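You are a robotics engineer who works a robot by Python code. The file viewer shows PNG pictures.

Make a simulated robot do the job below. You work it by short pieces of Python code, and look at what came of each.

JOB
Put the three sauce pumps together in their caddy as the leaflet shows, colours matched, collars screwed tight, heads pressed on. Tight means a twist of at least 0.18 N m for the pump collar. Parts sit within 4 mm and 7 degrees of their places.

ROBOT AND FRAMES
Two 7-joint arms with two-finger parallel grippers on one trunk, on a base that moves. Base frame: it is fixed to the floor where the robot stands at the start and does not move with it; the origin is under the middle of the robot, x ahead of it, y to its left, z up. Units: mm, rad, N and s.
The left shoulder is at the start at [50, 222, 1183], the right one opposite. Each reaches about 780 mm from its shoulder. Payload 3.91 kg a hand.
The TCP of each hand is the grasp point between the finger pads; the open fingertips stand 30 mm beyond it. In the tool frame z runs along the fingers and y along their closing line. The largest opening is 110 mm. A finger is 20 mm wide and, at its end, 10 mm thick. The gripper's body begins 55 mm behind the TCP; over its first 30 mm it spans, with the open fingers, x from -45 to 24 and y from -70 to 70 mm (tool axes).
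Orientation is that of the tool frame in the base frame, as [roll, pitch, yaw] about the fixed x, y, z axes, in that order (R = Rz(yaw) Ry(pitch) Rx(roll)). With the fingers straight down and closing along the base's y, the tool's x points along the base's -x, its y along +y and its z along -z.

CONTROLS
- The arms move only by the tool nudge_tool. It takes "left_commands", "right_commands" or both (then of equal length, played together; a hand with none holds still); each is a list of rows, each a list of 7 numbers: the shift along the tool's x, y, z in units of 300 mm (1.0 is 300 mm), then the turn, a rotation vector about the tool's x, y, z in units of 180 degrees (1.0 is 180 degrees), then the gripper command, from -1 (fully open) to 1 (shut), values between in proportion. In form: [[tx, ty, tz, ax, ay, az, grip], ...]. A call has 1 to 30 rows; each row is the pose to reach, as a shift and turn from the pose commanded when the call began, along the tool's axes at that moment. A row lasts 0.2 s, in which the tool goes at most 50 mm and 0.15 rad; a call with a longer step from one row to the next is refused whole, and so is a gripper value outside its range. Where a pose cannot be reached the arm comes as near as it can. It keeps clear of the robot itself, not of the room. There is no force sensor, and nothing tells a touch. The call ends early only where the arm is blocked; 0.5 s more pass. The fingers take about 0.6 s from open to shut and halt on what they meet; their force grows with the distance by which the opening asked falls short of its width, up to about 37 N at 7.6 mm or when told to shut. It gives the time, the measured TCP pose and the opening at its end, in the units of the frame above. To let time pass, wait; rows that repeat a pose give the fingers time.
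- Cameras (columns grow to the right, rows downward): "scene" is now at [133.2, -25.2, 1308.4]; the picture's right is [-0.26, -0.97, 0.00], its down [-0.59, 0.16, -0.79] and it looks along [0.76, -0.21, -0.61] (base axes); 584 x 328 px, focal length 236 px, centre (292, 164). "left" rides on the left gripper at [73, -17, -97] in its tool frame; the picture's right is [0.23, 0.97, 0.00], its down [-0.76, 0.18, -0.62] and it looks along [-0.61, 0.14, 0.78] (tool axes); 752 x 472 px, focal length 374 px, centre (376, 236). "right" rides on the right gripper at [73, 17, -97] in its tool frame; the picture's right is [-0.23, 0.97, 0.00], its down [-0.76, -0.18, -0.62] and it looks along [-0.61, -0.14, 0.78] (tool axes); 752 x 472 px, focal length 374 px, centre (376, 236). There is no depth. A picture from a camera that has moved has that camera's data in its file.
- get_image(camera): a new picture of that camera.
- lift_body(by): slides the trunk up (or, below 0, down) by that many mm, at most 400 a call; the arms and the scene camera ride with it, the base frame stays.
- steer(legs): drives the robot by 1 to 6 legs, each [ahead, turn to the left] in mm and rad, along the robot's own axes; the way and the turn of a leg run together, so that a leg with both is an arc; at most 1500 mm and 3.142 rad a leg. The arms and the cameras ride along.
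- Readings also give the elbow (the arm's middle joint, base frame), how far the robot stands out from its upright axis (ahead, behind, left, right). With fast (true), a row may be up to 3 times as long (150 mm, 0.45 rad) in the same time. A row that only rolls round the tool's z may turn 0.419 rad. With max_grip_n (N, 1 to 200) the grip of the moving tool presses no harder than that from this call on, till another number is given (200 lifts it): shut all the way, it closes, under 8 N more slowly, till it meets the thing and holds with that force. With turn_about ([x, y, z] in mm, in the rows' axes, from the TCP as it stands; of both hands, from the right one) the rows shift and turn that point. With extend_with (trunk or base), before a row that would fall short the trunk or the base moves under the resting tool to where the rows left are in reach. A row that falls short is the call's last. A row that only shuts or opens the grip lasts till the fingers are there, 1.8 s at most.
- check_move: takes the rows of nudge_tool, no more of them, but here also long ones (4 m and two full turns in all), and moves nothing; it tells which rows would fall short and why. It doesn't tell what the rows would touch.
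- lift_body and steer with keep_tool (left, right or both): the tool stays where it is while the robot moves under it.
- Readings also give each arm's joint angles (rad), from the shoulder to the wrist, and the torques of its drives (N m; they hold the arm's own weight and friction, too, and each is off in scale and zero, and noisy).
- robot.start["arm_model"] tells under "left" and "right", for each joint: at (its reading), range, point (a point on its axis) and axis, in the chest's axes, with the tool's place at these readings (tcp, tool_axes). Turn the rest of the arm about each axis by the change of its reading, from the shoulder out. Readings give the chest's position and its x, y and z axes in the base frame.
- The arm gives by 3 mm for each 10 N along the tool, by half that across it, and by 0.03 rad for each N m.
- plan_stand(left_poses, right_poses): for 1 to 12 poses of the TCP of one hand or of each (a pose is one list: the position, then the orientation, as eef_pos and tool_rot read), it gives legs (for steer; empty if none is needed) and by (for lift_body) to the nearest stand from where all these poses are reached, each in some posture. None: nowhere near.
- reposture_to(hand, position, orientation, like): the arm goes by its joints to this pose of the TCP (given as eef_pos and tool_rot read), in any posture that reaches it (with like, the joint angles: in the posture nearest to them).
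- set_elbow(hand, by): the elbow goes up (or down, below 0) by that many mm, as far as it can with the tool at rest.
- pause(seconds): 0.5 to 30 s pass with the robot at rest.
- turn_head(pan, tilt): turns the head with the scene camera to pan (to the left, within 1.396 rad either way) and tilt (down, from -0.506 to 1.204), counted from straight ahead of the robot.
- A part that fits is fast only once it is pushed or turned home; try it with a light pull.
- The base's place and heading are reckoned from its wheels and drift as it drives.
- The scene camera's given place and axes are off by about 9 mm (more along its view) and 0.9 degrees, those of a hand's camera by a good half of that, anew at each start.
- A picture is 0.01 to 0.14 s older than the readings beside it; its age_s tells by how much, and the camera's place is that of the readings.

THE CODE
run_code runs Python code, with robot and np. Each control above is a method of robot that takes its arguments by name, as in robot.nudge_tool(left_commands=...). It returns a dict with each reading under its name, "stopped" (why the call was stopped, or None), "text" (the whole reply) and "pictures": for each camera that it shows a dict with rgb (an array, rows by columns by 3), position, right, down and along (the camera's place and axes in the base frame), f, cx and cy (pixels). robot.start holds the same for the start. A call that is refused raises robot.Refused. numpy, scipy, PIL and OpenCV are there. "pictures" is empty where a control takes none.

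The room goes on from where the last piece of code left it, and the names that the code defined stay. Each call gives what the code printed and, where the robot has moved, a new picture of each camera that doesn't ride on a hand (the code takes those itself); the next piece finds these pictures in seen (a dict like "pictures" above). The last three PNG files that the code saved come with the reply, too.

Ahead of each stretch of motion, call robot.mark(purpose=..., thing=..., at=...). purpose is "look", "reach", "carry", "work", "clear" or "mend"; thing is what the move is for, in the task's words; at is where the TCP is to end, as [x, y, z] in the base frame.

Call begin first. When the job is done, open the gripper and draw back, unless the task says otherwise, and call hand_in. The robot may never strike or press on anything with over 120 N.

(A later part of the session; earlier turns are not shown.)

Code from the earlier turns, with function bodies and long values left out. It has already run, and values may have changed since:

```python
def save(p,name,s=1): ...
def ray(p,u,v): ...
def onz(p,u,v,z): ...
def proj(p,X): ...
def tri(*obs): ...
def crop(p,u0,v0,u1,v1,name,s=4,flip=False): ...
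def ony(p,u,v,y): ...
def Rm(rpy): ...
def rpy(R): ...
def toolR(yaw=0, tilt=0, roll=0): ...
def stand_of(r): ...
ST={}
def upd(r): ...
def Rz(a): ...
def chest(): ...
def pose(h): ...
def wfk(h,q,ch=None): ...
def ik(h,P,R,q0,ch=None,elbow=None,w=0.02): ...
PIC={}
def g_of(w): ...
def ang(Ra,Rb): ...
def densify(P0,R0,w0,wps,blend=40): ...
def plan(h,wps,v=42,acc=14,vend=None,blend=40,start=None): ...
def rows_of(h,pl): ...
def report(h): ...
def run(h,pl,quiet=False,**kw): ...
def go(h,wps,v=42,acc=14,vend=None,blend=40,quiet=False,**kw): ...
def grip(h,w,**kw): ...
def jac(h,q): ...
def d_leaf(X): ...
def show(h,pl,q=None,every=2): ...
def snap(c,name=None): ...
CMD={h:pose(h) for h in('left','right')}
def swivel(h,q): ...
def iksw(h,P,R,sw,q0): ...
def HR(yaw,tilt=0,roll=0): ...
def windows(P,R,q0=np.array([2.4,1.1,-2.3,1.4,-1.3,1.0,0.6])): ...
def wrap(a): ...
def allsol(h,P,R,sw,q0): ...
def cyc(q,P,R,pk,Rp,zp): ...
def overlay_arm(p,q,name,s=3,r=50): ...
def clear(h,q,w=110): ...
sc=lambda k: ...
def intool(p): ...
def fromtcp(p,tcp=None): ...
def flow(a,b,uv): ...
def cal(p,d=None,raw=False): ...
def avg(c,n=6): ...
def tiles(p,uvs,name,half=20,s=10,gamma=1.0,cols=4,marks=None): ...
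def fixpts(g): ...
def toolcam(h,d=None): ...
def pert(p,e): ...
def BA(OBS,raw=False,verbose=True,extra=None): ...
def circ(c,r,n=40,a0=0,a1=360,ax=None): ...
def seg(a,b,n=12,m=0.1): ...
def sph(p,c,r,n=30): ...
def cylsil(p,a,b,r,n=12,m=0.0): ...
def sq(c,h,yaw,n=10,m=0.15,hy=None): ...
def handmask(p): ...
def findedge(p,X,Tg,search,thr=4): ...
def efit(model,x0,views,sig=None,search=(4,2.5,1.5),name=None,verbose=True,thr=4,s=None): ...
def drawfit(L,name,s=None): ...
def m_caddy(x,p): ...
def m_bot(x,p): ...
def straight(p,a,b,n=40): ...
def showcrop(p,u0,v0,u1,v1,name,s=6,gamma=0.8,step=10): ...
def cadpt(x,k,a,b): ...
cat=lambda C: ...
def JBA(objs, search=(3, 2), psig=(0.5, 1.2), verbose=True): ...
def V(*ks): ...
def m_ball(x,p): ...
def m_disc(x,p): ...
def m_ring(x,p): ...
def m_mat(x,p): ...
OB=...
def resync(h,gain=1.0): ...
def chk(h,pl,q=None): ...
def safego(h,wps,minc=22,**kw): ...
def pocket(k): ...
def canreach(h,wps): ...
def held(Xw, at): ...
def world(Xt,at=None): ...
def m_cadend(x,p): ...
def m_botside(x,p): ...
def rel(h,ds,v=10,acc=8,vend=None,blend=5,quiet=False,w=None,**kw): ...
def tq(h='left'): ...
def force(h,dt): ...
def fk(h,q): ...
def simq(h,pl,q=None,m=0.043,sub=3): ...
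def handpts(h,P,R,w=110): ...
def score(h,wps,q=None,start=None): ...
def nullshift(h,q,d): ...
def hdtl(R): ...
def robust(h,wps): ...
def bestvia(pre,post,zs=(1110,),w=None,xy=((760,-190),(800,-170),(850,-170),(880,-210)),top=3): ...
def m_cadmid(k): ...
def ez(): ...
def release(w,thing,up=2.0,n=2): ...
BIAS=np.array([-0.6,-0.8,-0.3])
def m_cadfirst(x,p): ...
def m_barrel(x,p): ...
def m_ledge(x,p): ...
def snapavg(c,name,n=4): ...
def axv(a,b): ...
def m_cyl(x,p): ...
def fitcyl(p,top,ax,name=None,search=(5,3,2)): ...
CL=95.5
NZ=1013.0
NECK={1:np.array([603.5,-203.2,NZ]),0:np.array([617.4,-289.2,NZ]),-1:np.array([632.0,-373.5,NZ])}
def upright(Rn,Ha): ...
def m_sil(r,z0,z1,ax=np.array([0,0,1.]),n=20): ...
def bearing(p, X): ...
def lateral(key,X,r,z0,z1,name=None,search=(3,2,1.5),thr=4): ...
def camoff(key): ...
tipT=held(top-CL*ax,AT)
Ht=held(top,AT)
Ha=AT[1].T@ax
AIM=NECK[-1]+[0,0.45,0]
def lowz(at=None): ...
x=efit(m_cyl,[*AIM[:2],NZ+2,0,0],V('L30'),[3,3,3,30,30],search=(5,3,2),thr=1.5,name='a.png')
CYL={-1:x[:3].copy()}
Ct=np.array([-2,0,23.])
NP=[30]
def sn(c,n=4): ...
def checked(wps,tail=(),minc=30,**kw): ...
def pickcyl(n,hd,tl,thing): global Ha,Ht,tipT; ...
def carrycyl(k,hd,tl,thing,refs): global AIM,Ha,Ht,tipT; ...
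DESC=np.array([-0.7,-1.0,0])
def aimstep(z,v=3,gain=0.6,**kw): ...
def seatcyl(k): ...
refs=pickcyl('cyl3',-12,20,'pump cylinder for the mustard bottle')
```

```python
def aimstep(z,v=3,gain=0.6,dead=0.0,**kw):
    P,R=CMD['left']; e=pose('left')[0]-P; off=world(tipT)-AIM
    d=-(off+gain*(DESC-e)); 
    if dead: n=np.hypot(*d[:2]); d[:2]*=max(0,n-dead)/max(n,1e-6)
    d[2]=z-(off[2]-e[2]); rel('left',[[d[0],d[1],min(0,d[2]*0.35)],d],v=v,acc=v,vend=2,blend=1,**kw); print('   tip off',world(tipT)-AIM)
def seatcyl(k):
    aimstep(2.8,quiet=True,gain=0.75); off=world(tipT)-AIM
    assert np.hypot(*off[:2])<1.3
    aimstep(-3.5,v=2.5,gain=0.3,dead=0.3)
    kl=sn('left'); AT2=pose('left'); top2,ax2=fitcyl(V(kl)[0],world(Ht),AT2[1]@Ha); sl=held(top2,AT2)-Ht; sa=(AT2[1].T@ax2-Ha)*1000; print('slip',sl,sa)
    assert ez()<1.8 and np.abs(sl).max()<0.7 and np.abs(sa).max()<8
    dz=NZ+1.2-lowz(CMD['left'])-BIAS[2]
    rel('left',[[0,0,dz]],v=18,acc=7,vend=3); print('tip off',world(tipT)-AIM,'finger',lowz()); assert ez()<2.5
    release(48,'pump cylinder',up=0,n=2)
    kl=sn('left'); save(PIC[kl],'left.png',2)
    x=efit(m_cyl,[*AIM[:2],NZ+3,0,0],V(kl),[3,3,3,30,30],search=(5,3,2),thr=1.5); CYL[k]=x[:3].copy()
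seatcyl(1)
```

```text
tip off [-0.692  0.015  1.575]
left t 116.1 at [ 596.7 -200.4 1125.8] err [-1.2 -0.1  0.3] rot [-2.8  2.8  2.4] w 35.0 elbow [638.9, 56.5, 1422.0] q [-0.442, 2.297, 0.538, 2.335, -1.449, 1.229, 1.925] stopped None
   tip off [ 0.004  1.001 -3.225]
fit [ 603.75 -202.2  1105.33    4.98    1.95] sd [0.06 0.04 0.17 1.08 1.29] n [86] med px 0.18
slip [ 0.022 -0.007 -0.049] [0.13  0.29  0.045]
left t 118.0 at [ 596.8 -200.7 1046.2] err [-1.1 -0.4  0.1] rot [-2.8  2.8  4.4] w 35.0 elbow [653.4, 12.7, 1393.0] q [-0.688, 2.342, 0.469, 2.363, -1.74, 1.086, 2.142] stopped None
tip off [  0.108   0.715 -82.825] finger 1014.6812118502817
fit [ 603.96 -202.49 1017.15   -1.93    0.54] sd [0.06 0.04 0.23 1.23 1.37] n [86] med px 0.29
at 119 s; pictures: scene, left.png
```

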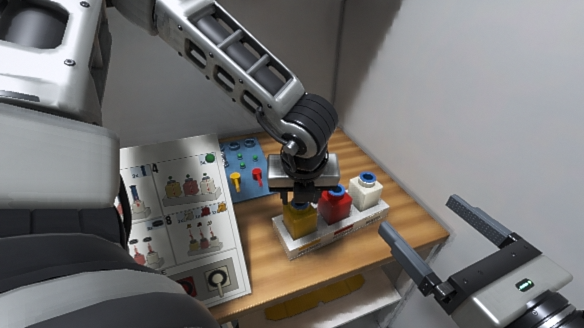

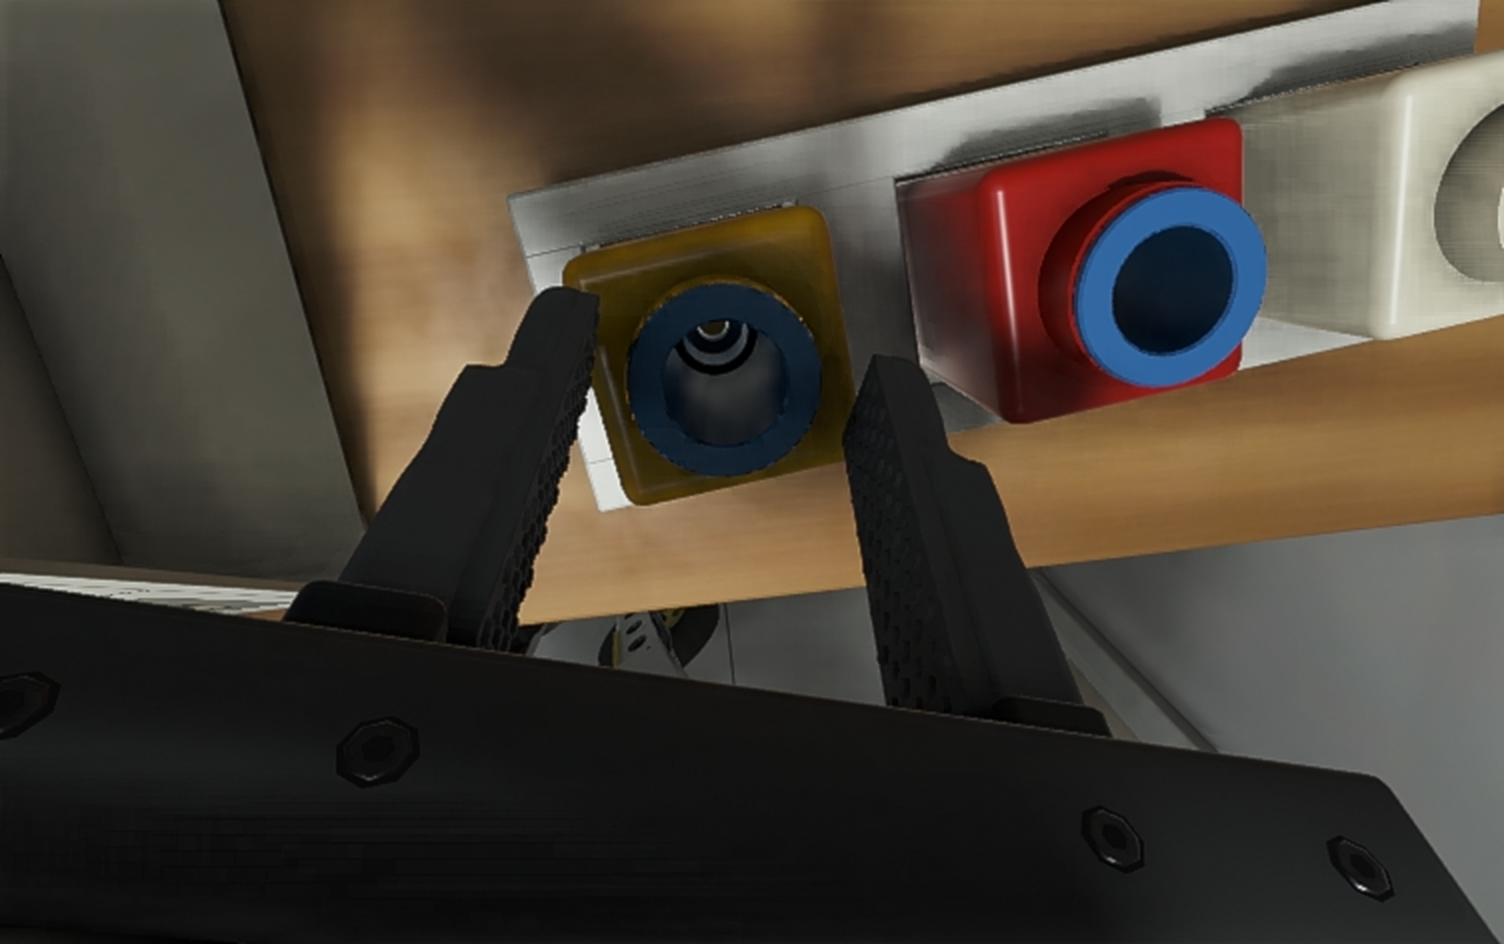

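```python
print(CYL)
Cb=np.array([-2.5,0,24.]); P,R=CMD['left']
for n,k in (('ball1',-1),('ball2',0),('ball3',1)):
  c=OB[n][1][:3]
  for tl in (12,18,24,30):
    for hd in (-15,5):
        Rg=HR(hd,tl); G=c-Rg@Cb
        a=score('left',[(P+[5,0,35],R,40),([770,-195,1075],HR(hd,tl),28,70),(G+[-15,0,50],Rg),(G,Rg)])
        s=''
        for hp in (-50,-25):
            Rp=HR(hp,tl); T=CYL[k]+[0,0,9]-Rp@Cb
            b=score('left',[(G+[0,0,45],Rg),([790,-220,1075],HR(-25,tl),None,70),(T+[10,0,25],Rp),(T,Rp)],a[-1],(G,Rg,16)); s+=' | %d: %d %d %.1f'%(hp,*b[:3])
        print(n,tl,hd,a[:4],a[-1].round(2),s)
showcrop(PIC['L18'],510,10,690,100,'a.png',8,gamma=0.6)
```

```text
{-1: array([ 632.872, -373.752, 1016.089]), 0: array([ 617.435, -289.836, 1016.421]), 1: array([ 603.959, -202.487, 1017.152])}
ball1 12 -15 (71, 44, np.float64(19.2), np.float64(2.03)) [-1.11  2.37 -0.05  1.11 -0.53  0.59  0.43]  | -50: 88 122 0.8 | -25: 88 119 9.6
ball1 12 5 (64, 50, np.float64(46.8), np.float64(1.94)) [-1.11  1.94  0.55  1.34 -1.48  0.97  1.29]  | -50: 94 121 27.7 | -25: 94 118 26.0
ball1 18 -15 (70, 43, np.float64(0.0), np.float64(2.01)) [-1.11  2.18  0.23  1.23 -1.14  0.61  0.8 ]  | -50: 81 116 0.0 | -25: 81 113 8.5
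ball1 18 5 (76, 50, np.float64(10.9), np.float64(2.09)) [-1.11  2.4  -0.03  1.19 -0.85  0.55  1.09]  | -50: 81 116 0.0 | -25: 81 113 8.5
ball1 24 -15 (60, 43, np.float64(0.0), np.float64(2.0)) [-1.11  2.06  0.35  1.35 -1.57  0.62  1.09]  | -50: 70 112 0.0 | -25: 70 109 9.4
ball1 24 5 (68, 50, np.float64(0.1), np.float64(2.11)) [-1.11  2.29  0.14  1.29 -1.36  0.6   1.45]  | -50: 72 112 0.0 | -25: 72 109 9.4
ball1 30 -15 (45, 42, np.float64(0.0), np.float64(1.99)) [-1.06  2.06  0.28  1.44 -1.86  0.56  1.39]  | -50: 57 109 0.0 | -25: 57 107 12.1
ball1 30 5 (58, 50, np.float64(0.0), np.float64(2.13)) [-1.11  2.26  0.19  1.38 -1.69  0.64  1.74]  | -50: 62 109 0.0 | -25: 62 106 12.1
ball2 12 -15 (70, 44, np.float64(13.5), np.float64(1.94)) [-1.11  2.22  0.02  1.04 -0.62  0.65  0.35]  | -50: 91 101 0.0 | -25: 91 97 0.0
ball2 12 5 (75, 50, np.float64(53.9), np.float64(2.0)) [-1.11  2.44 -0.34  1.03 -0.18  0.55  0.57]  | -50: 93 101 2.9 | -25: 93 97 2.8
ball2 18 -15 (69, 43, np.float64(0.0), np.float64(1.91)) [-1.11  2.02  0.32  1.18 -1.22  0.67  0.68]  | -50: 75 95 0.0 | -25: 75 92 0.0
ball2 18 5 (76, 50, np.float64(0.1), np.float64(1.99)) [-1.11  2.18  0.14  1.15 -1.06  0.65  1.04]  | -50: 87 95 0.0 | -25: 87 92 0.0
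ball2 24 -15 (59, 43, np.float64(0.0), np.float64(1.88)) [-1.05  1.96  0.31  1.3  -1.51  0.6   0.92]  | -50: 71 90 0.0 | -25: 71 88 0.0
ball2 24 5 (68, 50, np.float64(0.0), np.float64(2.0)) [-1.11  2.07  0.3   1.27 -1.53  0.7   1.34]  | -50: 74 90 0.0 | -25: 74 88 0.0
ball2 30 -15 (43, 41, np.float64(0.0), np.float64(1.86)) [-0.99  1.95  0.22  1.4  -1.8   0.52  1.2 ]  | -50: 56 86 0.0 | -25: 56 85 0.0
ball2 30 5 (57, 50, np.float64(0.0), np.float64(2.01)) [-1.08  2.07  0.27  1.36 -1.78  0.68  1.6 ]  | -50: 59 86 0.0 | -25: 59 85 0.0
ball3 12 -15 (71, 44, np.float64(0.0), np.float64(1.88)) [-1.02  1.95  0.36  1.35 -1.34  0.8   0.79]  | -50: 73 40 0.0 | -25: 73 48 0.0
ball3 12 5 (73, 50, np.float64(0.0), np.float64(1.94)) [-1.06  2.    0.36  1.33 -1.36  0.85  1.18]  | -50: 72 40 0.0 | -25: 75 48 0.0
ball3 18 -15 (63, 43, np.float64(0.0), np.float64(1.84)) [-0.93  1.92  0.27  1.46 -1.56  0.72  0.98]  | -50: 65 33 0.0 | -25: 66 44 0.0
ball3 18 5 (67, 50, np.float64(0.0), np.float64(1.94)) [-1.    2.    0.3   1.43 -1.56  0.8   1.38]  | -50: 65 33 0.0 | -25: 69 44 0.0
ball3 24 -15 (47, 43, np.float64(0.0), np.float64(1.81)) [-0.86  1.89  0.19  1.56 -1.8   0.67  1.2 ]  | -50: 56 27 2.0 | -25: 56 41 0.0
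ball3 24 5 (55, 50, np.float64(0.0), np.float64(1.96)) [-0.97  2.01  0.24  1.52 -1.77  0.77  1.6 ]  | -50: 57 27 2.0 | -25: 60 41 0.0
ball3 30 -15 (30, 41, np.float64(0.0), np.float64(1.8)) [-0.82  1.86  0.15  1.64 -2.08  0.66  1.44]  | -50: 44 21 17.0 | -25: 44 38 5.8
ball3 30 5 (40, 50, np.float64(0.0), np.float64(1.99)) [-0.96  2.03  0.2   1.6  -1.98  0.78  1.83]  | -50: 46 21 17.0 | -25: 46 38 5.8
at 119 s; pictures: a.png
```

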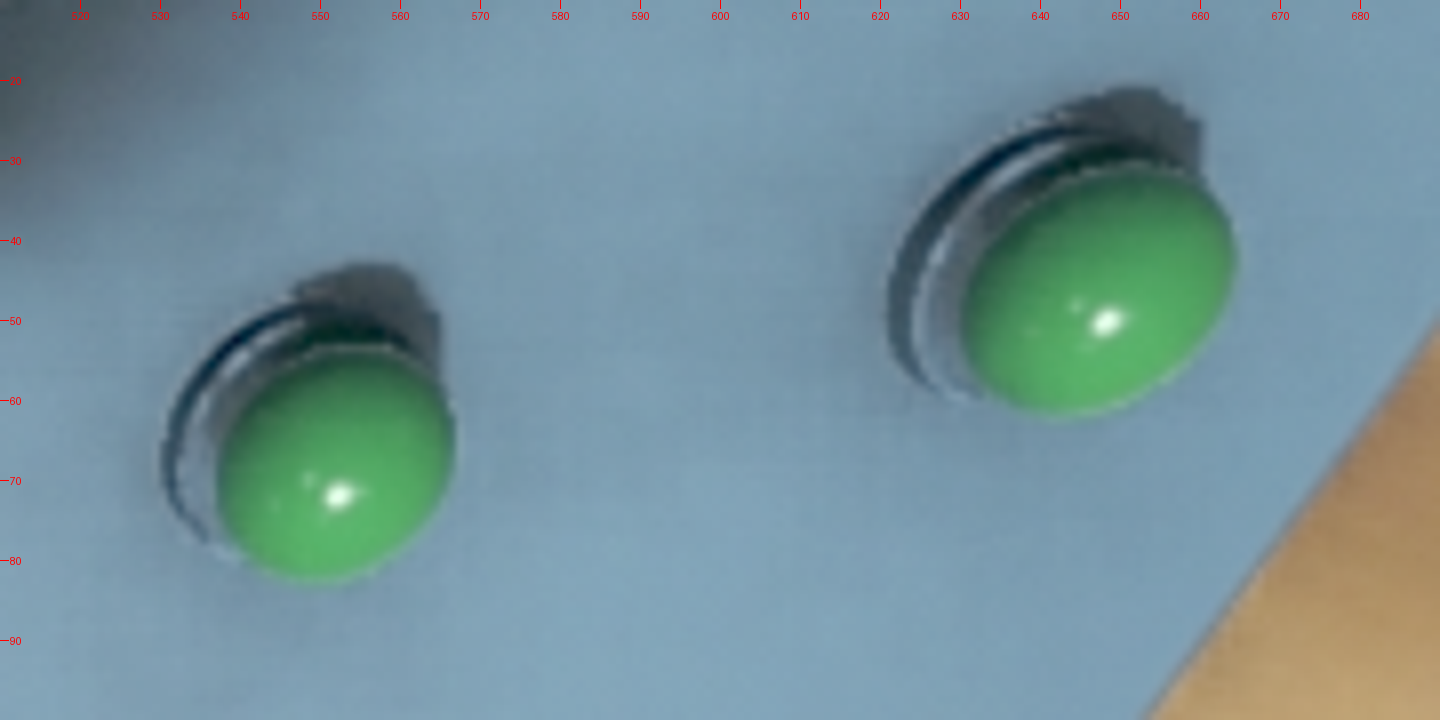

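```python
Cb=np.array([-3,0,24.5])
def reachball(n,hd,tl,thing):
    global Rg,bc
    P,R=CMD['left']; c=OB[n][1][:3].copy(); c[2]=917.6; Rg=HR(hd,tl); G=c-Rg@Cb-BIAS
    robot.mark(purpose='reach',thing=thing,at=G.tolist())
    checked([(P+[5,0,35],R,44,20),([780,-200,1075],HR(hd-8,tl),30,70),(G+[-18,0,65],Rg,28),(G+[-4,1,26],Rg,28)],[(G,Rg)])
    k=sn('left'); b=efit(m_ball,[*c,7.9],V(k),[5,5,0.2,.2],search=(8,4,2)); assert np.hypot(*(b[:2]-c[:2]))<3
    c=np.r_[(b[:2]+c[:2])/2,c[2]]; G=c-Rg@Cb-BIAS
    safego('left',[(G+[-1,0,12],Rg,28),(G,Rg,28)],v=12,acc=9,vend=4,blend=6)
    k=sn('left'); bc=efit(m_ball,[*c,7.9],V(k),[5,5,0.3,.1],search=(6,3,2),name='a.png'); h=held(bc[:3],pose('left')); print('in hand',h,'finger low',lowz()); save(PIC[k],'left.png',2)
    return h
h=reachball('ball1',-15,22,'valve ball for the mayo pump')
```

```text
(64, 43, 0.0, 14, 0.17, array([-1.109,  2.085,  0.339,  1.308, -1.45 ,  0.624,  0.997]))
every row is in reach
rows 13 clear arm/hand [67 43] ik err 0.0 q end [-1.01  2.03  0.35  1.37 -1.51  0.72  1.  ] elbow [ 694.   60. 1300.]
left t 121.8 at [ 907.3 -153.3  967.1] err [-1.3 -0.9 -0.6] rot [ 2.5  3.5 -1.6] w 29.0 elbow [692.2, 60.0, 1301.1] q [-1.007, 2.047, 0.339, 1.36, -1.489, 0.71, 0.997] stopped None
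   clear now (78, 237) chest z 1241.4
fit [ 917.25 -156.28  917.61    8.11] sd [0.05 0.06 0.2  0.04] n [30] med px 0.1
rows 4 clear arm/hand [ 71 240] ik err 0.0 q end [-1.11  2.08  0.34  1.31 -1.45  0.63  1.  ] elbow [ 696.   42. 1292.]
left t 123.1 at [ 910.8 -153.9  942.1] err [-1.3 -0.3  0.4] rot [ 1.9  1.5 -1.6] w 29.0 elbow [694.4, 36.7, 1294.2] q [-1.121, 2.096, 0.337, 1.3, -1.436, 0.618, 0.995] stopped None
   clear now (71, 253) chest z 1243.3
fit [ 917.37 -155.62  917.7     8.09] sd [0.07 0.04 0.3  0.03] n [30] med px 0.1
in hand [-2.795 -0.013 25.169] finger low 910.6944237355582
at 123 s; pictures: scene, a.png, left.png
```

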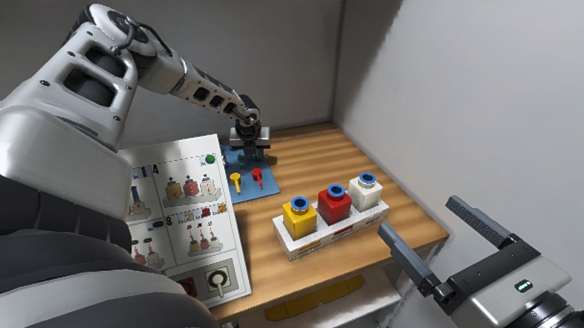

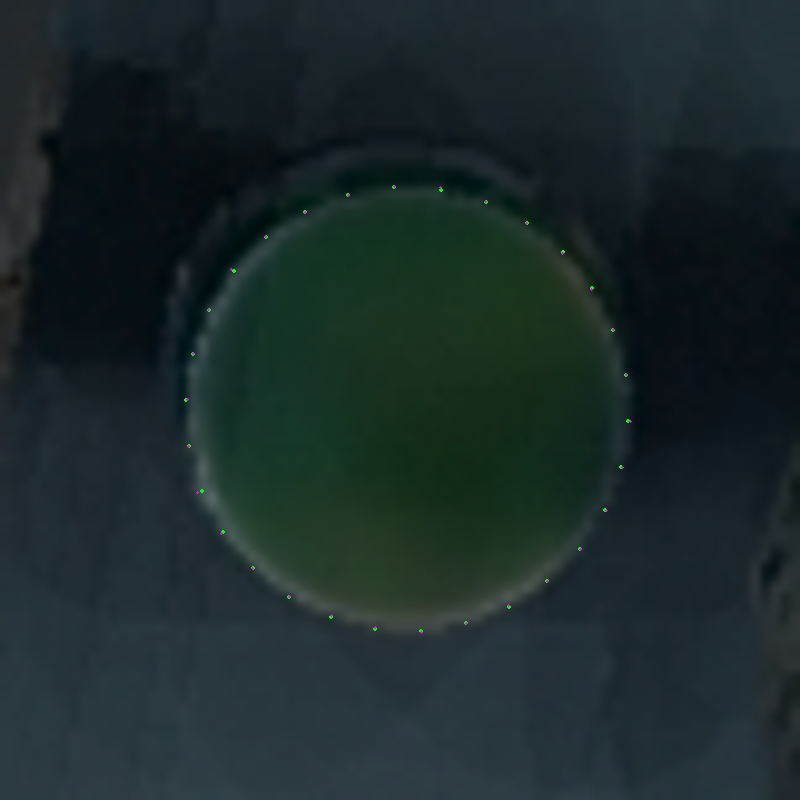

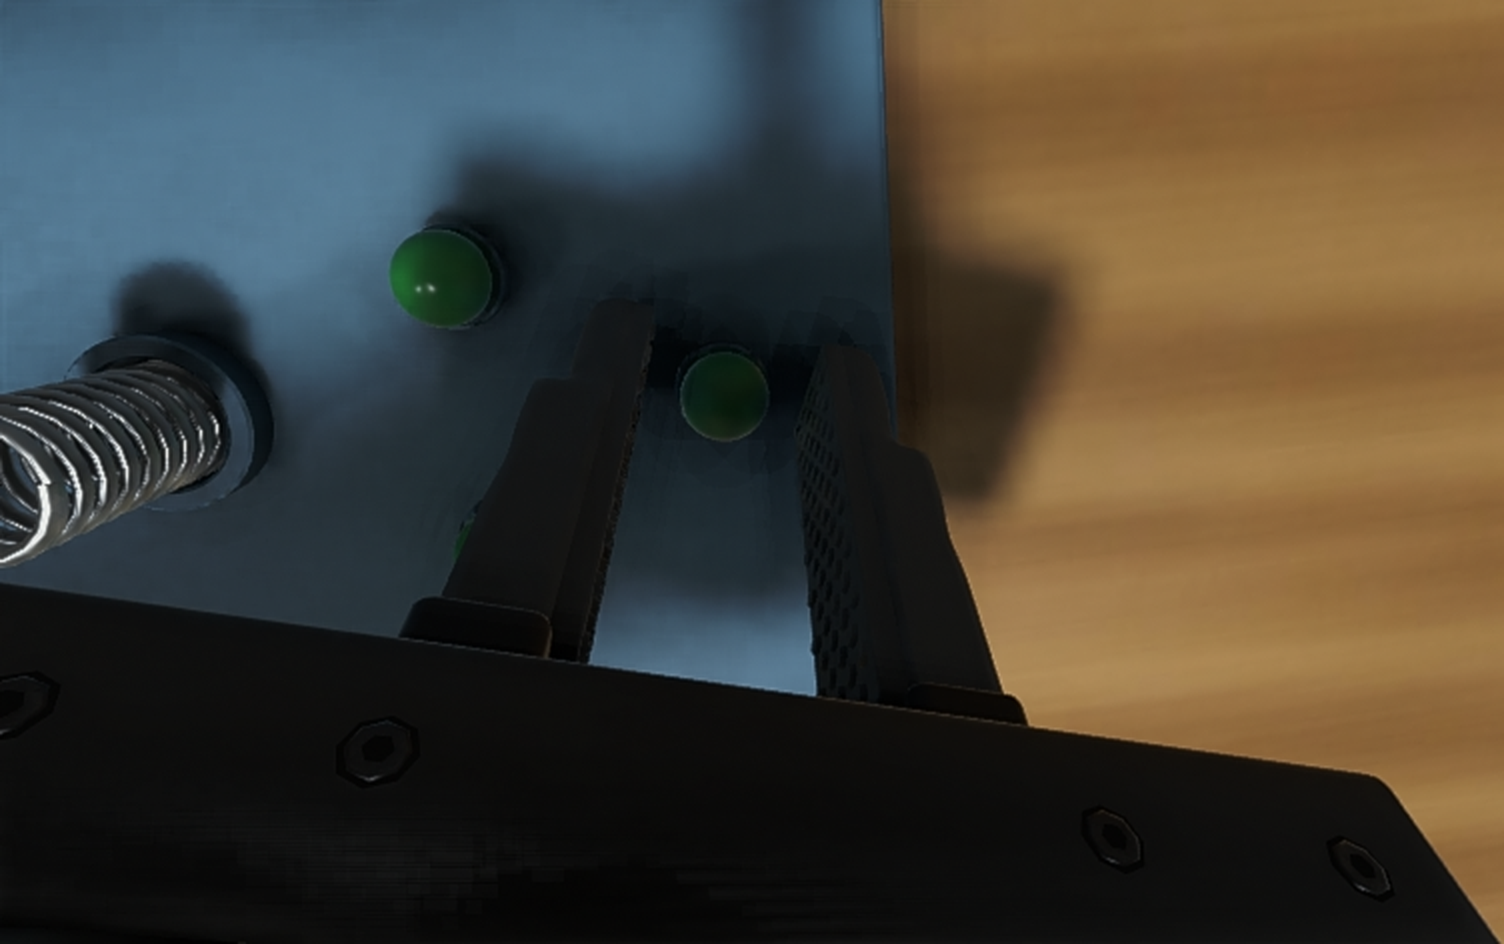

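```python
def carryball(k,hd,tl,thing):
    global tipT,AIM
    grip('left',0,max_grip_n=14); kk=sn('left'); b=efit(m_ball,bc,V(kk),[3,3,0.5,.05],search=(4,2.5,2)); tipT=held(b[:3],pose('left')); print('in hand',tipT)
    assert 13.5<ST['left_grip_width']<17.2 and tipT[2]<27
    Rp=HR(hd,tl); P,R=CMD['left']; T=np.r_[CYL[k][:2],0]-Rp@tipT-BIAS; T[2]=1016.3+3.5-lowz((np.zeros(3),Rp))
    robot.mark(purpose='carry',thing=thing,at=T.tolist())
    checked([(P+[0,0,45],R,None,20),([790,-215,1072],HR((hd-15)/2,tl),None,70),(T+[8,2,25],Rp,None,15),(T,Rp)],vend=5)
    kk=sn('left'); kr=sn('right'); b=efit(m_ball,[*world(tipT),bc[3]],V(kk),[3,3,0.5,.05],search=(4,2.5,2)); tipT=held(b[:3],pose('left'))
    def mc(x,p): return [circ(x[:3],18.25,60),circ(x[:3],11.7,40)]
    c=efit(mc,[*CYL[k][:2],1016.3],V(kk),[3,3,0.3],search=(4,2.5,2),thr=2,name='a.png'); AIM=c[:3].copy(); print('ball - bore',b[:3]-c[:3],'finger low',lowz()); save(PIC[kk],'left.png',2)
    return b[:3]-c[:3]
off=carryball(-1,-52,22,'valve ball for the mayo pump')
```

```text
left t 124.6 at [ 911.  -153.8  942. ] err [-1.1 -0.2  0.3] rot [ 2.6  0.3 -4.2] w 16.8 elbow [693.8, 39.4, 1294.2] q [-1.119, 2.096, 0.337, 1.3, -1.438, 0.618, 0.991] stopped None
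fit [ 917.47 -155.78  917.85    8.11] sd [0.1  0.07 0.45 0.03] n [18] med px 0.07
in hand [-2.756  0.269 24.927]
(73, 118, 0.0, 14, 0.13, array([-0.988,  2.523,  0.717,  1.808, -1.594,  0.865,  1.253]))
every row is in reach
rows 15 clear arm/hand [ 74 116] ik err 0.0 q end [-0.99  2.52  0.72  1.81 -1.59  0.86  1.25] elbow [ 651.  -68. 1368.]
left t 128.0 at [ 628.9 -368.8 1051.3] err [-0.6 -1.4  0.1] rot [ 0.7 -2.5 -1.5] w 14.7 elbow [651.9, -66.7, 1363.8] q [-1.009, 2.505, 0.754, 1.806, -1.614, 0.897, 1.253] stopped None
   clear now (127, 195) chest z 1242.4
fit [ 632.97 -374.14 1027.62    8.16] sd [0.15 0.11 0.47 0.04] n [14] med px 0.33
fit [ 632.92 -374.66 1016.25] sd [0.08 0.07 0.22] n [35] med px 0.18
ball - bore [ 0.046  0.517 11.372] finger low 1019.8850771050405
at 128 s; pictures: scene, a.png, left.png
```

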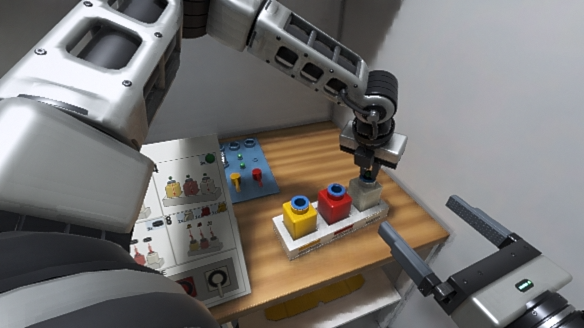

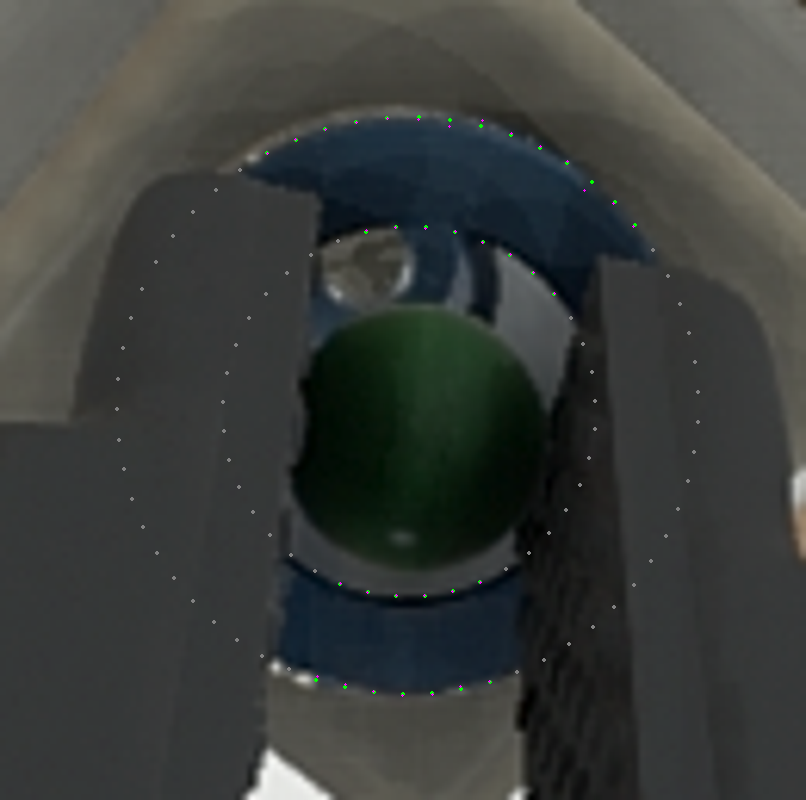

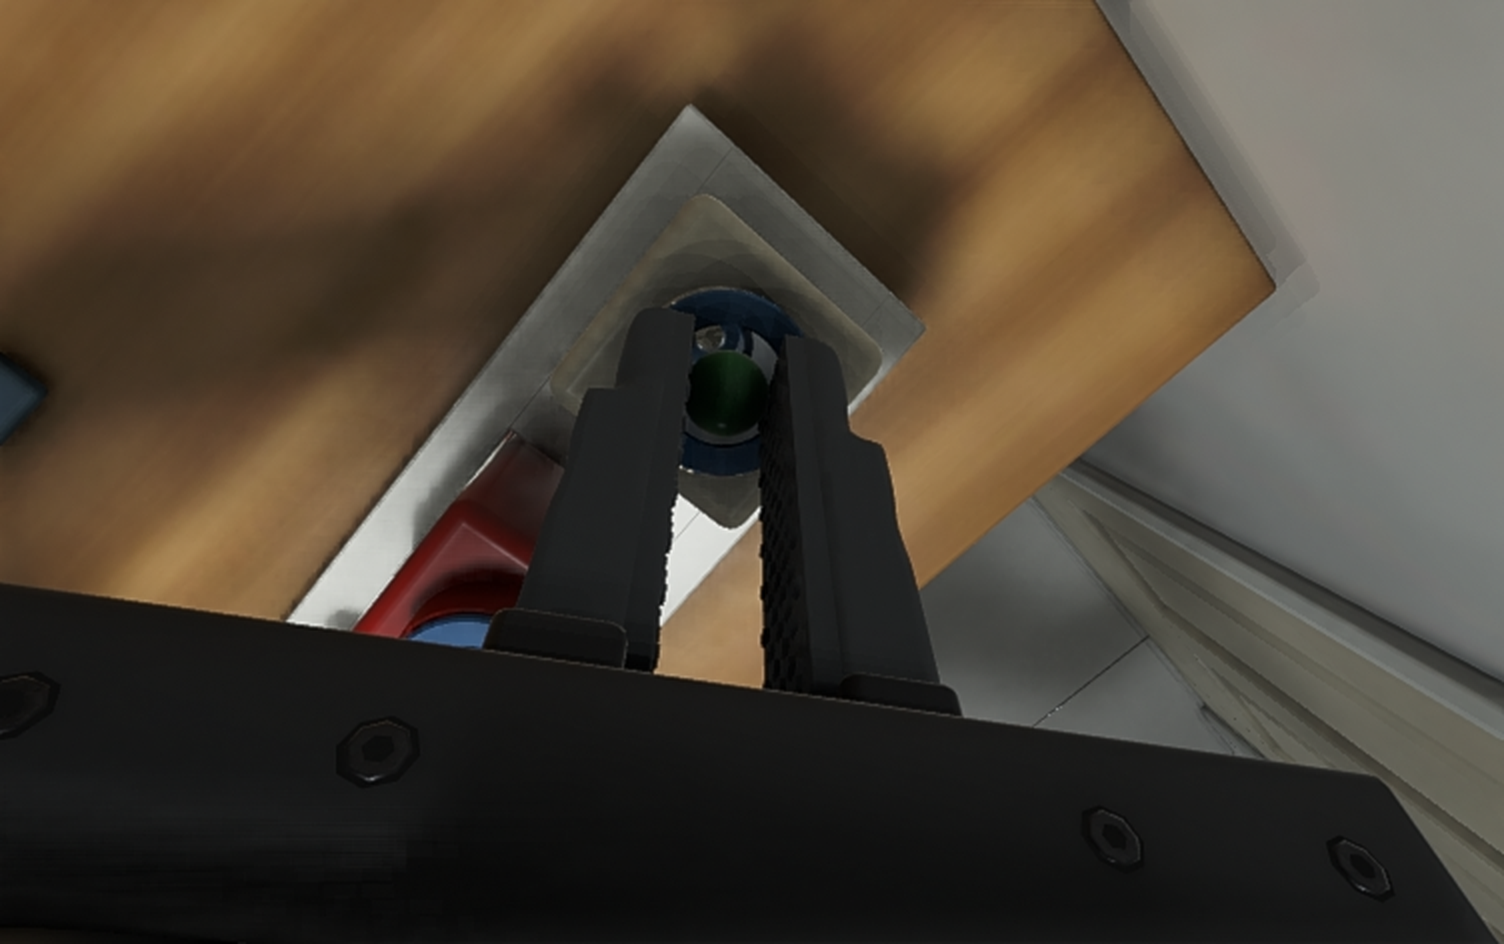

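```python
def dropball(off):
    assert np.hypot(*off[:2])<2.2
    P,R=CMD['left']; d=np.r_[-off[:2]*0.5,min(0,1016.3+1.5-lowz())]
    run('left',[(P+d,R,0),(P+d,R,22),(P+d,R,22)],quiet=True)
    k=sn('left'); showcrop(PIC[k],300,130,430,260,'b.png',7,gamma=0.5); report('left')
dropball(off)
```

```text
left t 129.0 at [ 628.  -369.6 1048.4] err [-1.5 -1.9 -0.7] rot [ 0.7 -2.5 -1.5] w 21.8 elbow [655.3, -65.2, 1358.7] q [-1.014, 2.51, 0.752, 1.801, -1.616, 0.892, 1.253] stopped None
at 129 s; pictures: scene, b.png
```

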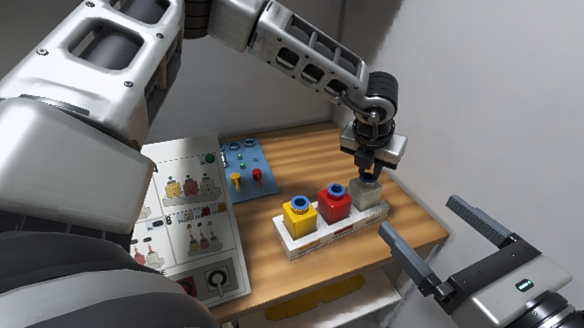

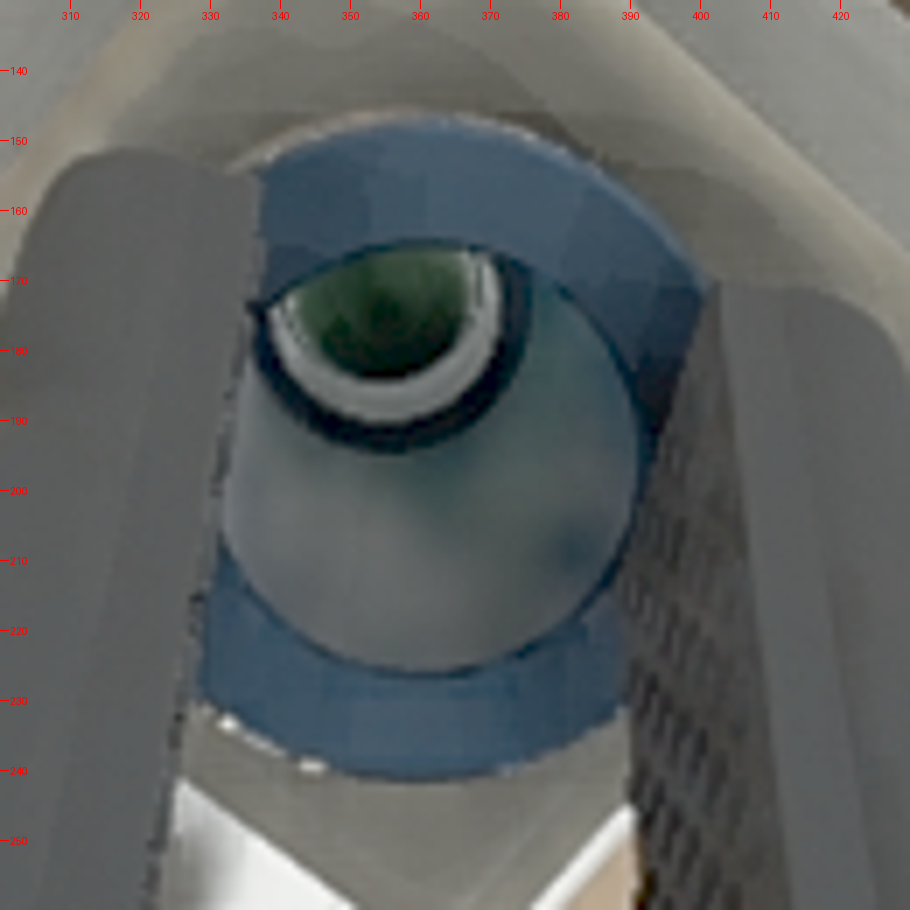

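```python
def reachball(n,hd,tl,thing):
    global Rg,bc
    P,R=CMD['left']; c=OB[n][1][:3].copy(); c[2]=918.3; c[0]-=0.5; Rg=HR(hd,tl); G=c-Rg@Cb-BIAS
    robot.mark(purpose='reach',thing=thing,at=G.tolist())
    checked([(P+[5,0,35],R,26,20),([780,-200,1075],HR(hd-8,tl),28,70),(G+[-18,0,65],Rg,28),(G+[-4,1,26],Rg,28)],[(G,Rg)])
    k=sn('left'); b=efit(m_ball,[*c,8.0],V(k),[5,5,0.2,.2],search=(8,4,2)); assert np.hypot(*(b[:2]-c[:2]))<3
    c=np.r_[(b[:2]+c[:2])/2,c[2]]; G=c-Rg@Cb-BIAS
    safego('left',[(G+[-1,0,12],Rg,28),(G,Rg,28)],v=12,acc=9,vend=4,blend=6)
    k=sn('left'); bc=efit(m_ball,[*c,8.0],V(k),[5,5,0.3,.1],search=(6,3,2)); h=held(bc[:3],pose('left')); print('in hand',h,'finger low',lowz())
    assert abs(h[1])<2.5 and h[2]<26.3 and abs(h[0]+2.5)<3
    return h
th='valve ball for the ketchup pump'
reachball('ball2',-15,20,th); off=carryball(0,-35,20,th); dropball(off)
```

```text
(60, 94, 0.0, 16, 0.13, array([-1.109,  1.984,  0.362,  1.212, -1.33 ,  0.663,  0.746]))
every row is in reach
rows 15 clear arm/hand [67 94] ik err 0.0 q end [-1.03  1.9   0.45  1.27 -1.48  0.8   0.78] elbow [ 691.   94. 1280.]
left t 132.4 at [ 932.8 -107.7  967.4] err [ 0.9 -1.3 -1.2] rot [-1.8  2.6 -5.1] w 27.8 elbow [693.4, 86.9, 1285.4] q [-0.995, 1.922, 0.384, 1.272, -1.426, 0.768, 0.766] stopped None
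   clear now (71, 242) chest z 1240.7
fit [ 941.61 -110.04  918.3     8.02] sd [0.07 0.06 0.2  0.04] n [30] med px 0.19
rows 4 clear arm/hand [ 65 245] ik err 0.0 q end [-1.11  1.97  0.38  1.21 -1.34  0.67  0.74] elbow [ 694.   71. 1279.]
left t 133.5 at [ 935.5 -108.2  941.9] err [-0.9 -0.6 -0.7] rot [-1.8  2.6 -5.1] w 27.8 elbow [693.0, 71.1, 1279.3] q [-1.094, 1.984, 0.349, 1.216, -1.319, 0.663, 0.737] stopped None
   clear now (68, 257) chest z 1239.1
fit [ 940.82 -109.8   918.3     7.99] sd [0.08 0.05 0.3  0.03] n [30] med px 0.09
in hand [-2.808  0.088 24.084] finger low 910.4135508767753
left t 135.7 at [ 935.5 -108.1  942.1] err [-0.9 -0.5 -0.5] rot [-0.6  3.3 -2.7] w 16.6 elbow [695.3, 70.3, 1284.2] q [-1.093, 1.986, 0.347, 1.218, -1.323, 0.665, 0.744] stopped None
fit [ 940.71 -109.83  918.39    8.01] sd [0.12 0.07 0.45 0.03] n [19] med px 0.08
in hand [-2.884  0.271 24.162]
(65, 87, 0.0, 14, 0.14, array([-0.761,  2.492,  0.515,  2.099, -1.621,  0.886,  1.677]))
every row is in reach
rows 15 clear arm/hand [71 88] ik err 0.0 q end [-0.76  2.49  0.52  2.1  -1.62  0.89  1.68] elbow [ 640.  -32. 1403.]
left t 139.1 at [ 613.  -285.9 1050.1] err [-0.6 -0.3 -1.1] rot [ 0.3 -3.8  0.8] w 14.5 elbow [657.9, -24.9, 1379.2] q [-0.855, 2.409, 0.639, 2.094, -1.688, 1.002, 1.682] stopped None
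   clear now (113, 120) chest z 1240.8
fit [ 617.82 -289.28 1026.23    7.96] sd [0.2  0.19 0.47 0.04] n [11] med px 0.28
fit [ 616.97 -288.06 1016.46] sd [0.09 0.1  0.23] n [32] med px 0.13
ball - bore [ 0.848 -1.219  9.769] finger low 1018.6203664683528
left t 140.0 at [ 613.5 -285.6 1049.7] err [ 0.3 -0.6 -0.7] rot [ 0.3 -3.8  0.8] w 21.6 elbow [657.6, -25.3, 1382.9] q [-0.853, 2.409, 0.637, 2.098, -1.689, 1.002, 1.684] stopped None
at 140 s; pictures: scene, a.png, left.png, b.png
```

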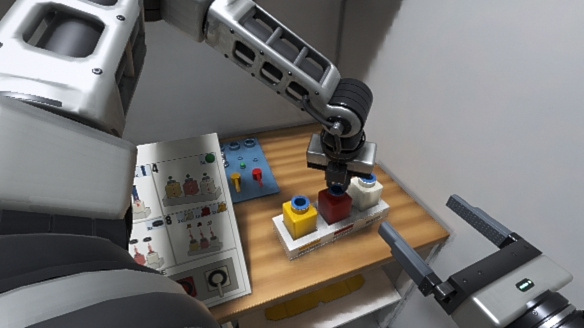

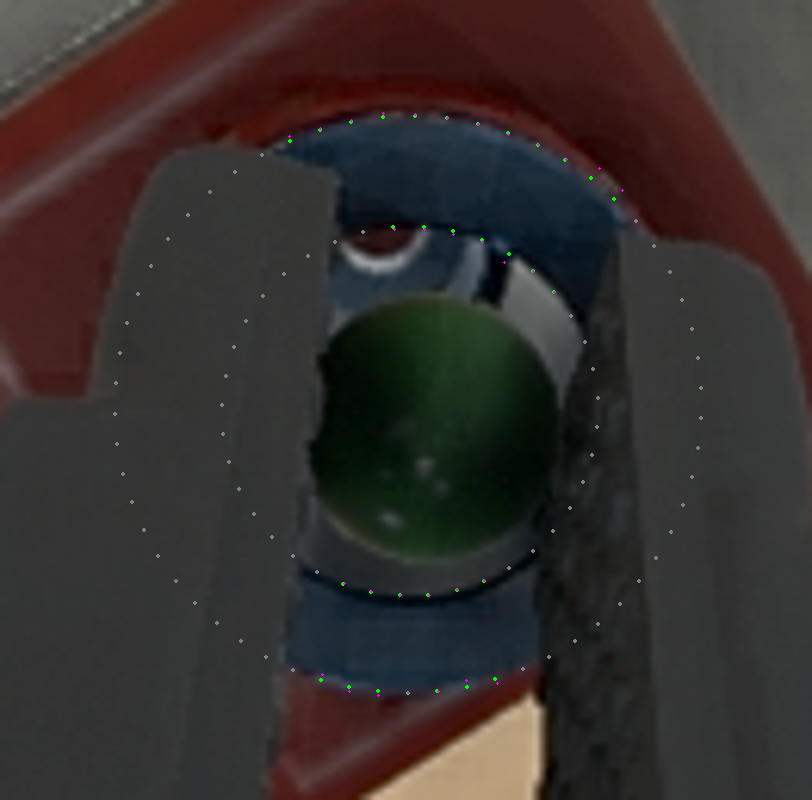

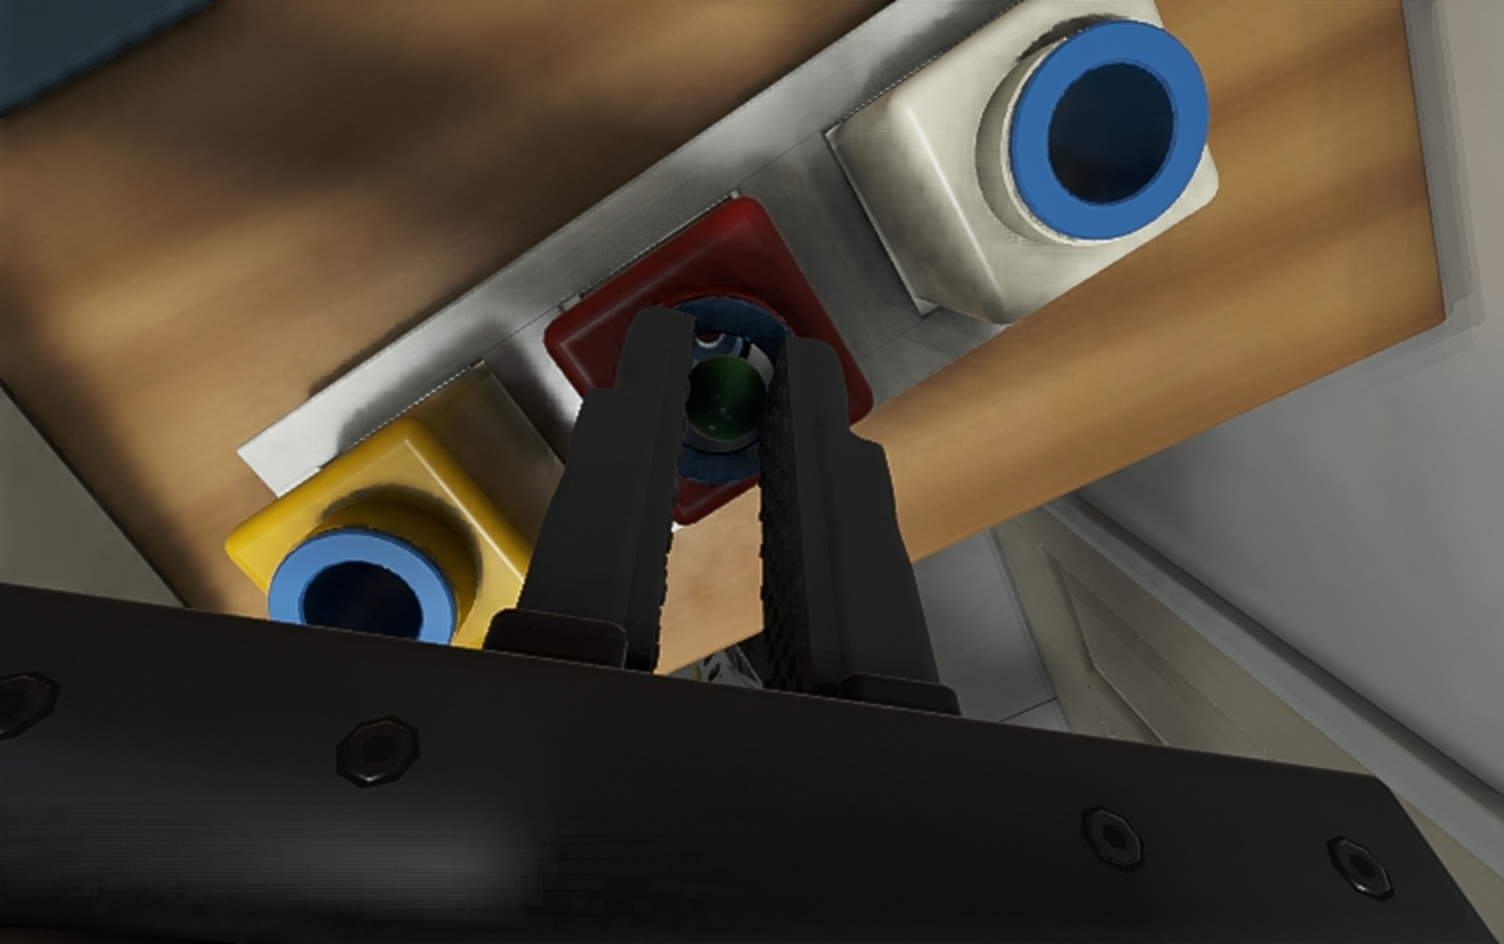

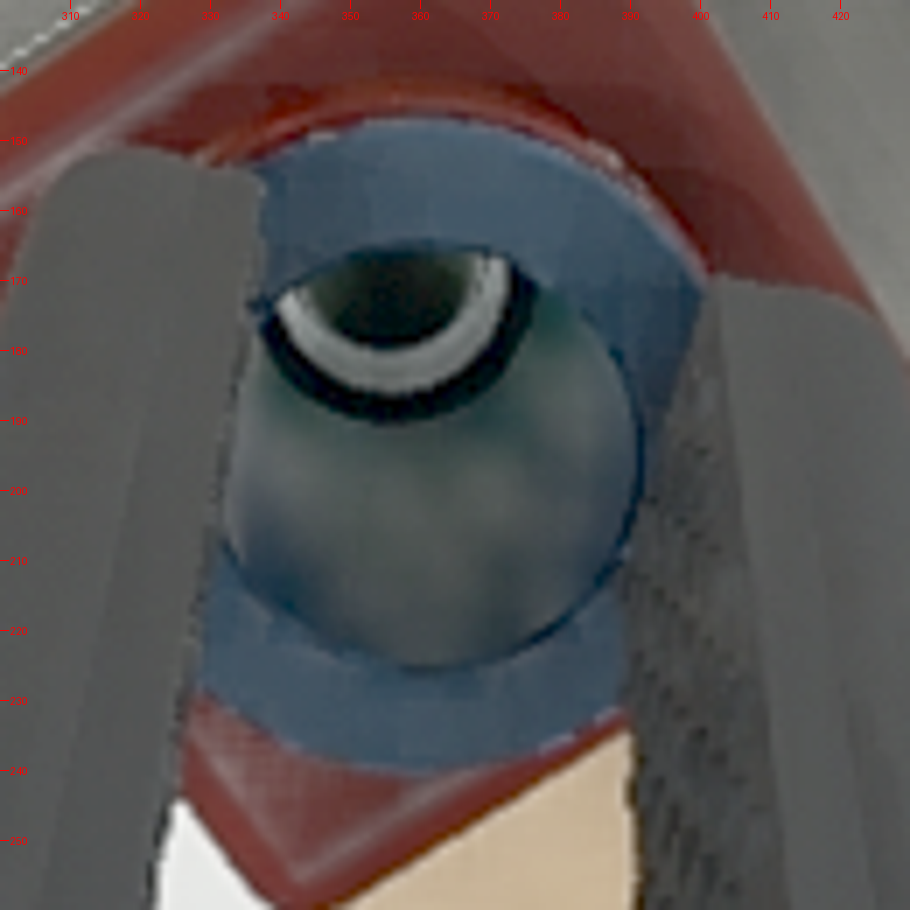

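```python
th='valve ball for the mustard pump'
reachball('ball3',-8,19,th); off=carryball(1,-20,19,th); dropball(off)
```

```text
(58, 76, 0.0, 14, 0.13, array([-0.969,  1.903,  0.34 ,  1.472, -1.643,  0.784,  1.16 ]))
every row is in reach
rows 13 clear arm/hand [64 75] ik err 0.0 q end [-0.83  1.85  0.32  1.53 -1.68  0.89  1.15] elbow [ 686.  114. 1286.]
left t 143.1 at [ 882.6 -110.2  968.7] err [ 0.2 -0.8 -0. ] rot [-2.2  1.9  2.8] w 28.0 elbow [687.2, 113.0, 1286.5] q [-0.834, 1.855, 0.314, 1.522, -1.669, 0.881, 1.143] stopped None
   clear now (65, 208) chest z 1241.1
fit [ 891.74 -112.54  918.3     8.04] sd [0.06 0.06 0.2  0.04] n [30] med px 0.15
rows 4 clear arm/hand [ 61 211] ik err 0.1 q end [-0.97  1.91  0.34  1.47 -1.64  0.78  1.16] elbow [ 691.   95. 1285.]
left t 144.1 at [ 886.  -111.   943.4] err [-0.8 -0.3  0.7] rot [-2.2  1.9  2.8] w 28.0 elbow [689.6, 95.8, 1285.1] q [-0.974, 1.911, 0.333, 1.464, -1.627, 0.773, 1.155] stopped None
   clear now (62, 225) chest z 1241.1
fit [ 890.34 -111.84  918.35    8.1 ] sd [0.08 0.05 0.3  0.03] n [30] med px 0.06
in hand [-3.936  0.18  25.126] finger low 911.8962666797585
left t 146.1 at [ 884.2 -110.8  943.6] err [-2.6 -0.1  0.9] rot [-3.3 -6.   0.8] w 14.9 elbow [690.4, 94.2, 1286.5] q [-0.963, 1.909, 0.328, 1.473, -1.642, 0.775, 1.168] stopped None
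fit [ 888.94 -111.67  918.31    8.09] sd [0.12 0.1  0.45 0.04] n [15] med px 0.07
in hand [-3.842  0.141 25.453]
(60, 45, 0.0, 14, 0.13, array([-0.687,  2.241,  0.508,  2.368, -1.749,  1.129,  1.996]))
every row is in reach
rows 14 clear arm/hand [63 45] ik err 0.0 q end [-0.69  2.24  0.51  2.37 -1.75  1.13  2.  ] elbow [ 666.   36. 1379.]
left t 149.5 at [ 600.8 -201.  1051.8] err [ 0.6 -1.   0.5] rot [ 0.9 -1.8  2.6] w 14.5 elbow [662.8, 34.1, 1377.5] q [-0.686, 2.241, 0.515, 2.368, -1.745, 1.138, 1.997] stopped None
   clear now (86, 58) chest z 1240.0
fit [ 604.88 -202.52 1026.35    8.07] sd [0.16 0.15 0.47 0.04] n [14] med px 0.51
fit [ 604.77 -203.34 1016.5 ] sd [0.07 0.11 0.23] n [34] med px 0.25
ball - bore [0.105 0.817 9.853] finger low 1020.3156071963456
left t 150.4 at [ 600.5 -200.1 1048.7] err [ 0.3  0.3 -0. ] rot [ 2.7 -2.5  3.2] w 21.8 elbow [663.3, 34.8, 1377.5] q [-0.696, 2.244, 0.513, 2.368, -1.756, 1.133, 2.004] stopped None
at 150 s; pictures: scene, a.png, left.png, b.png
```

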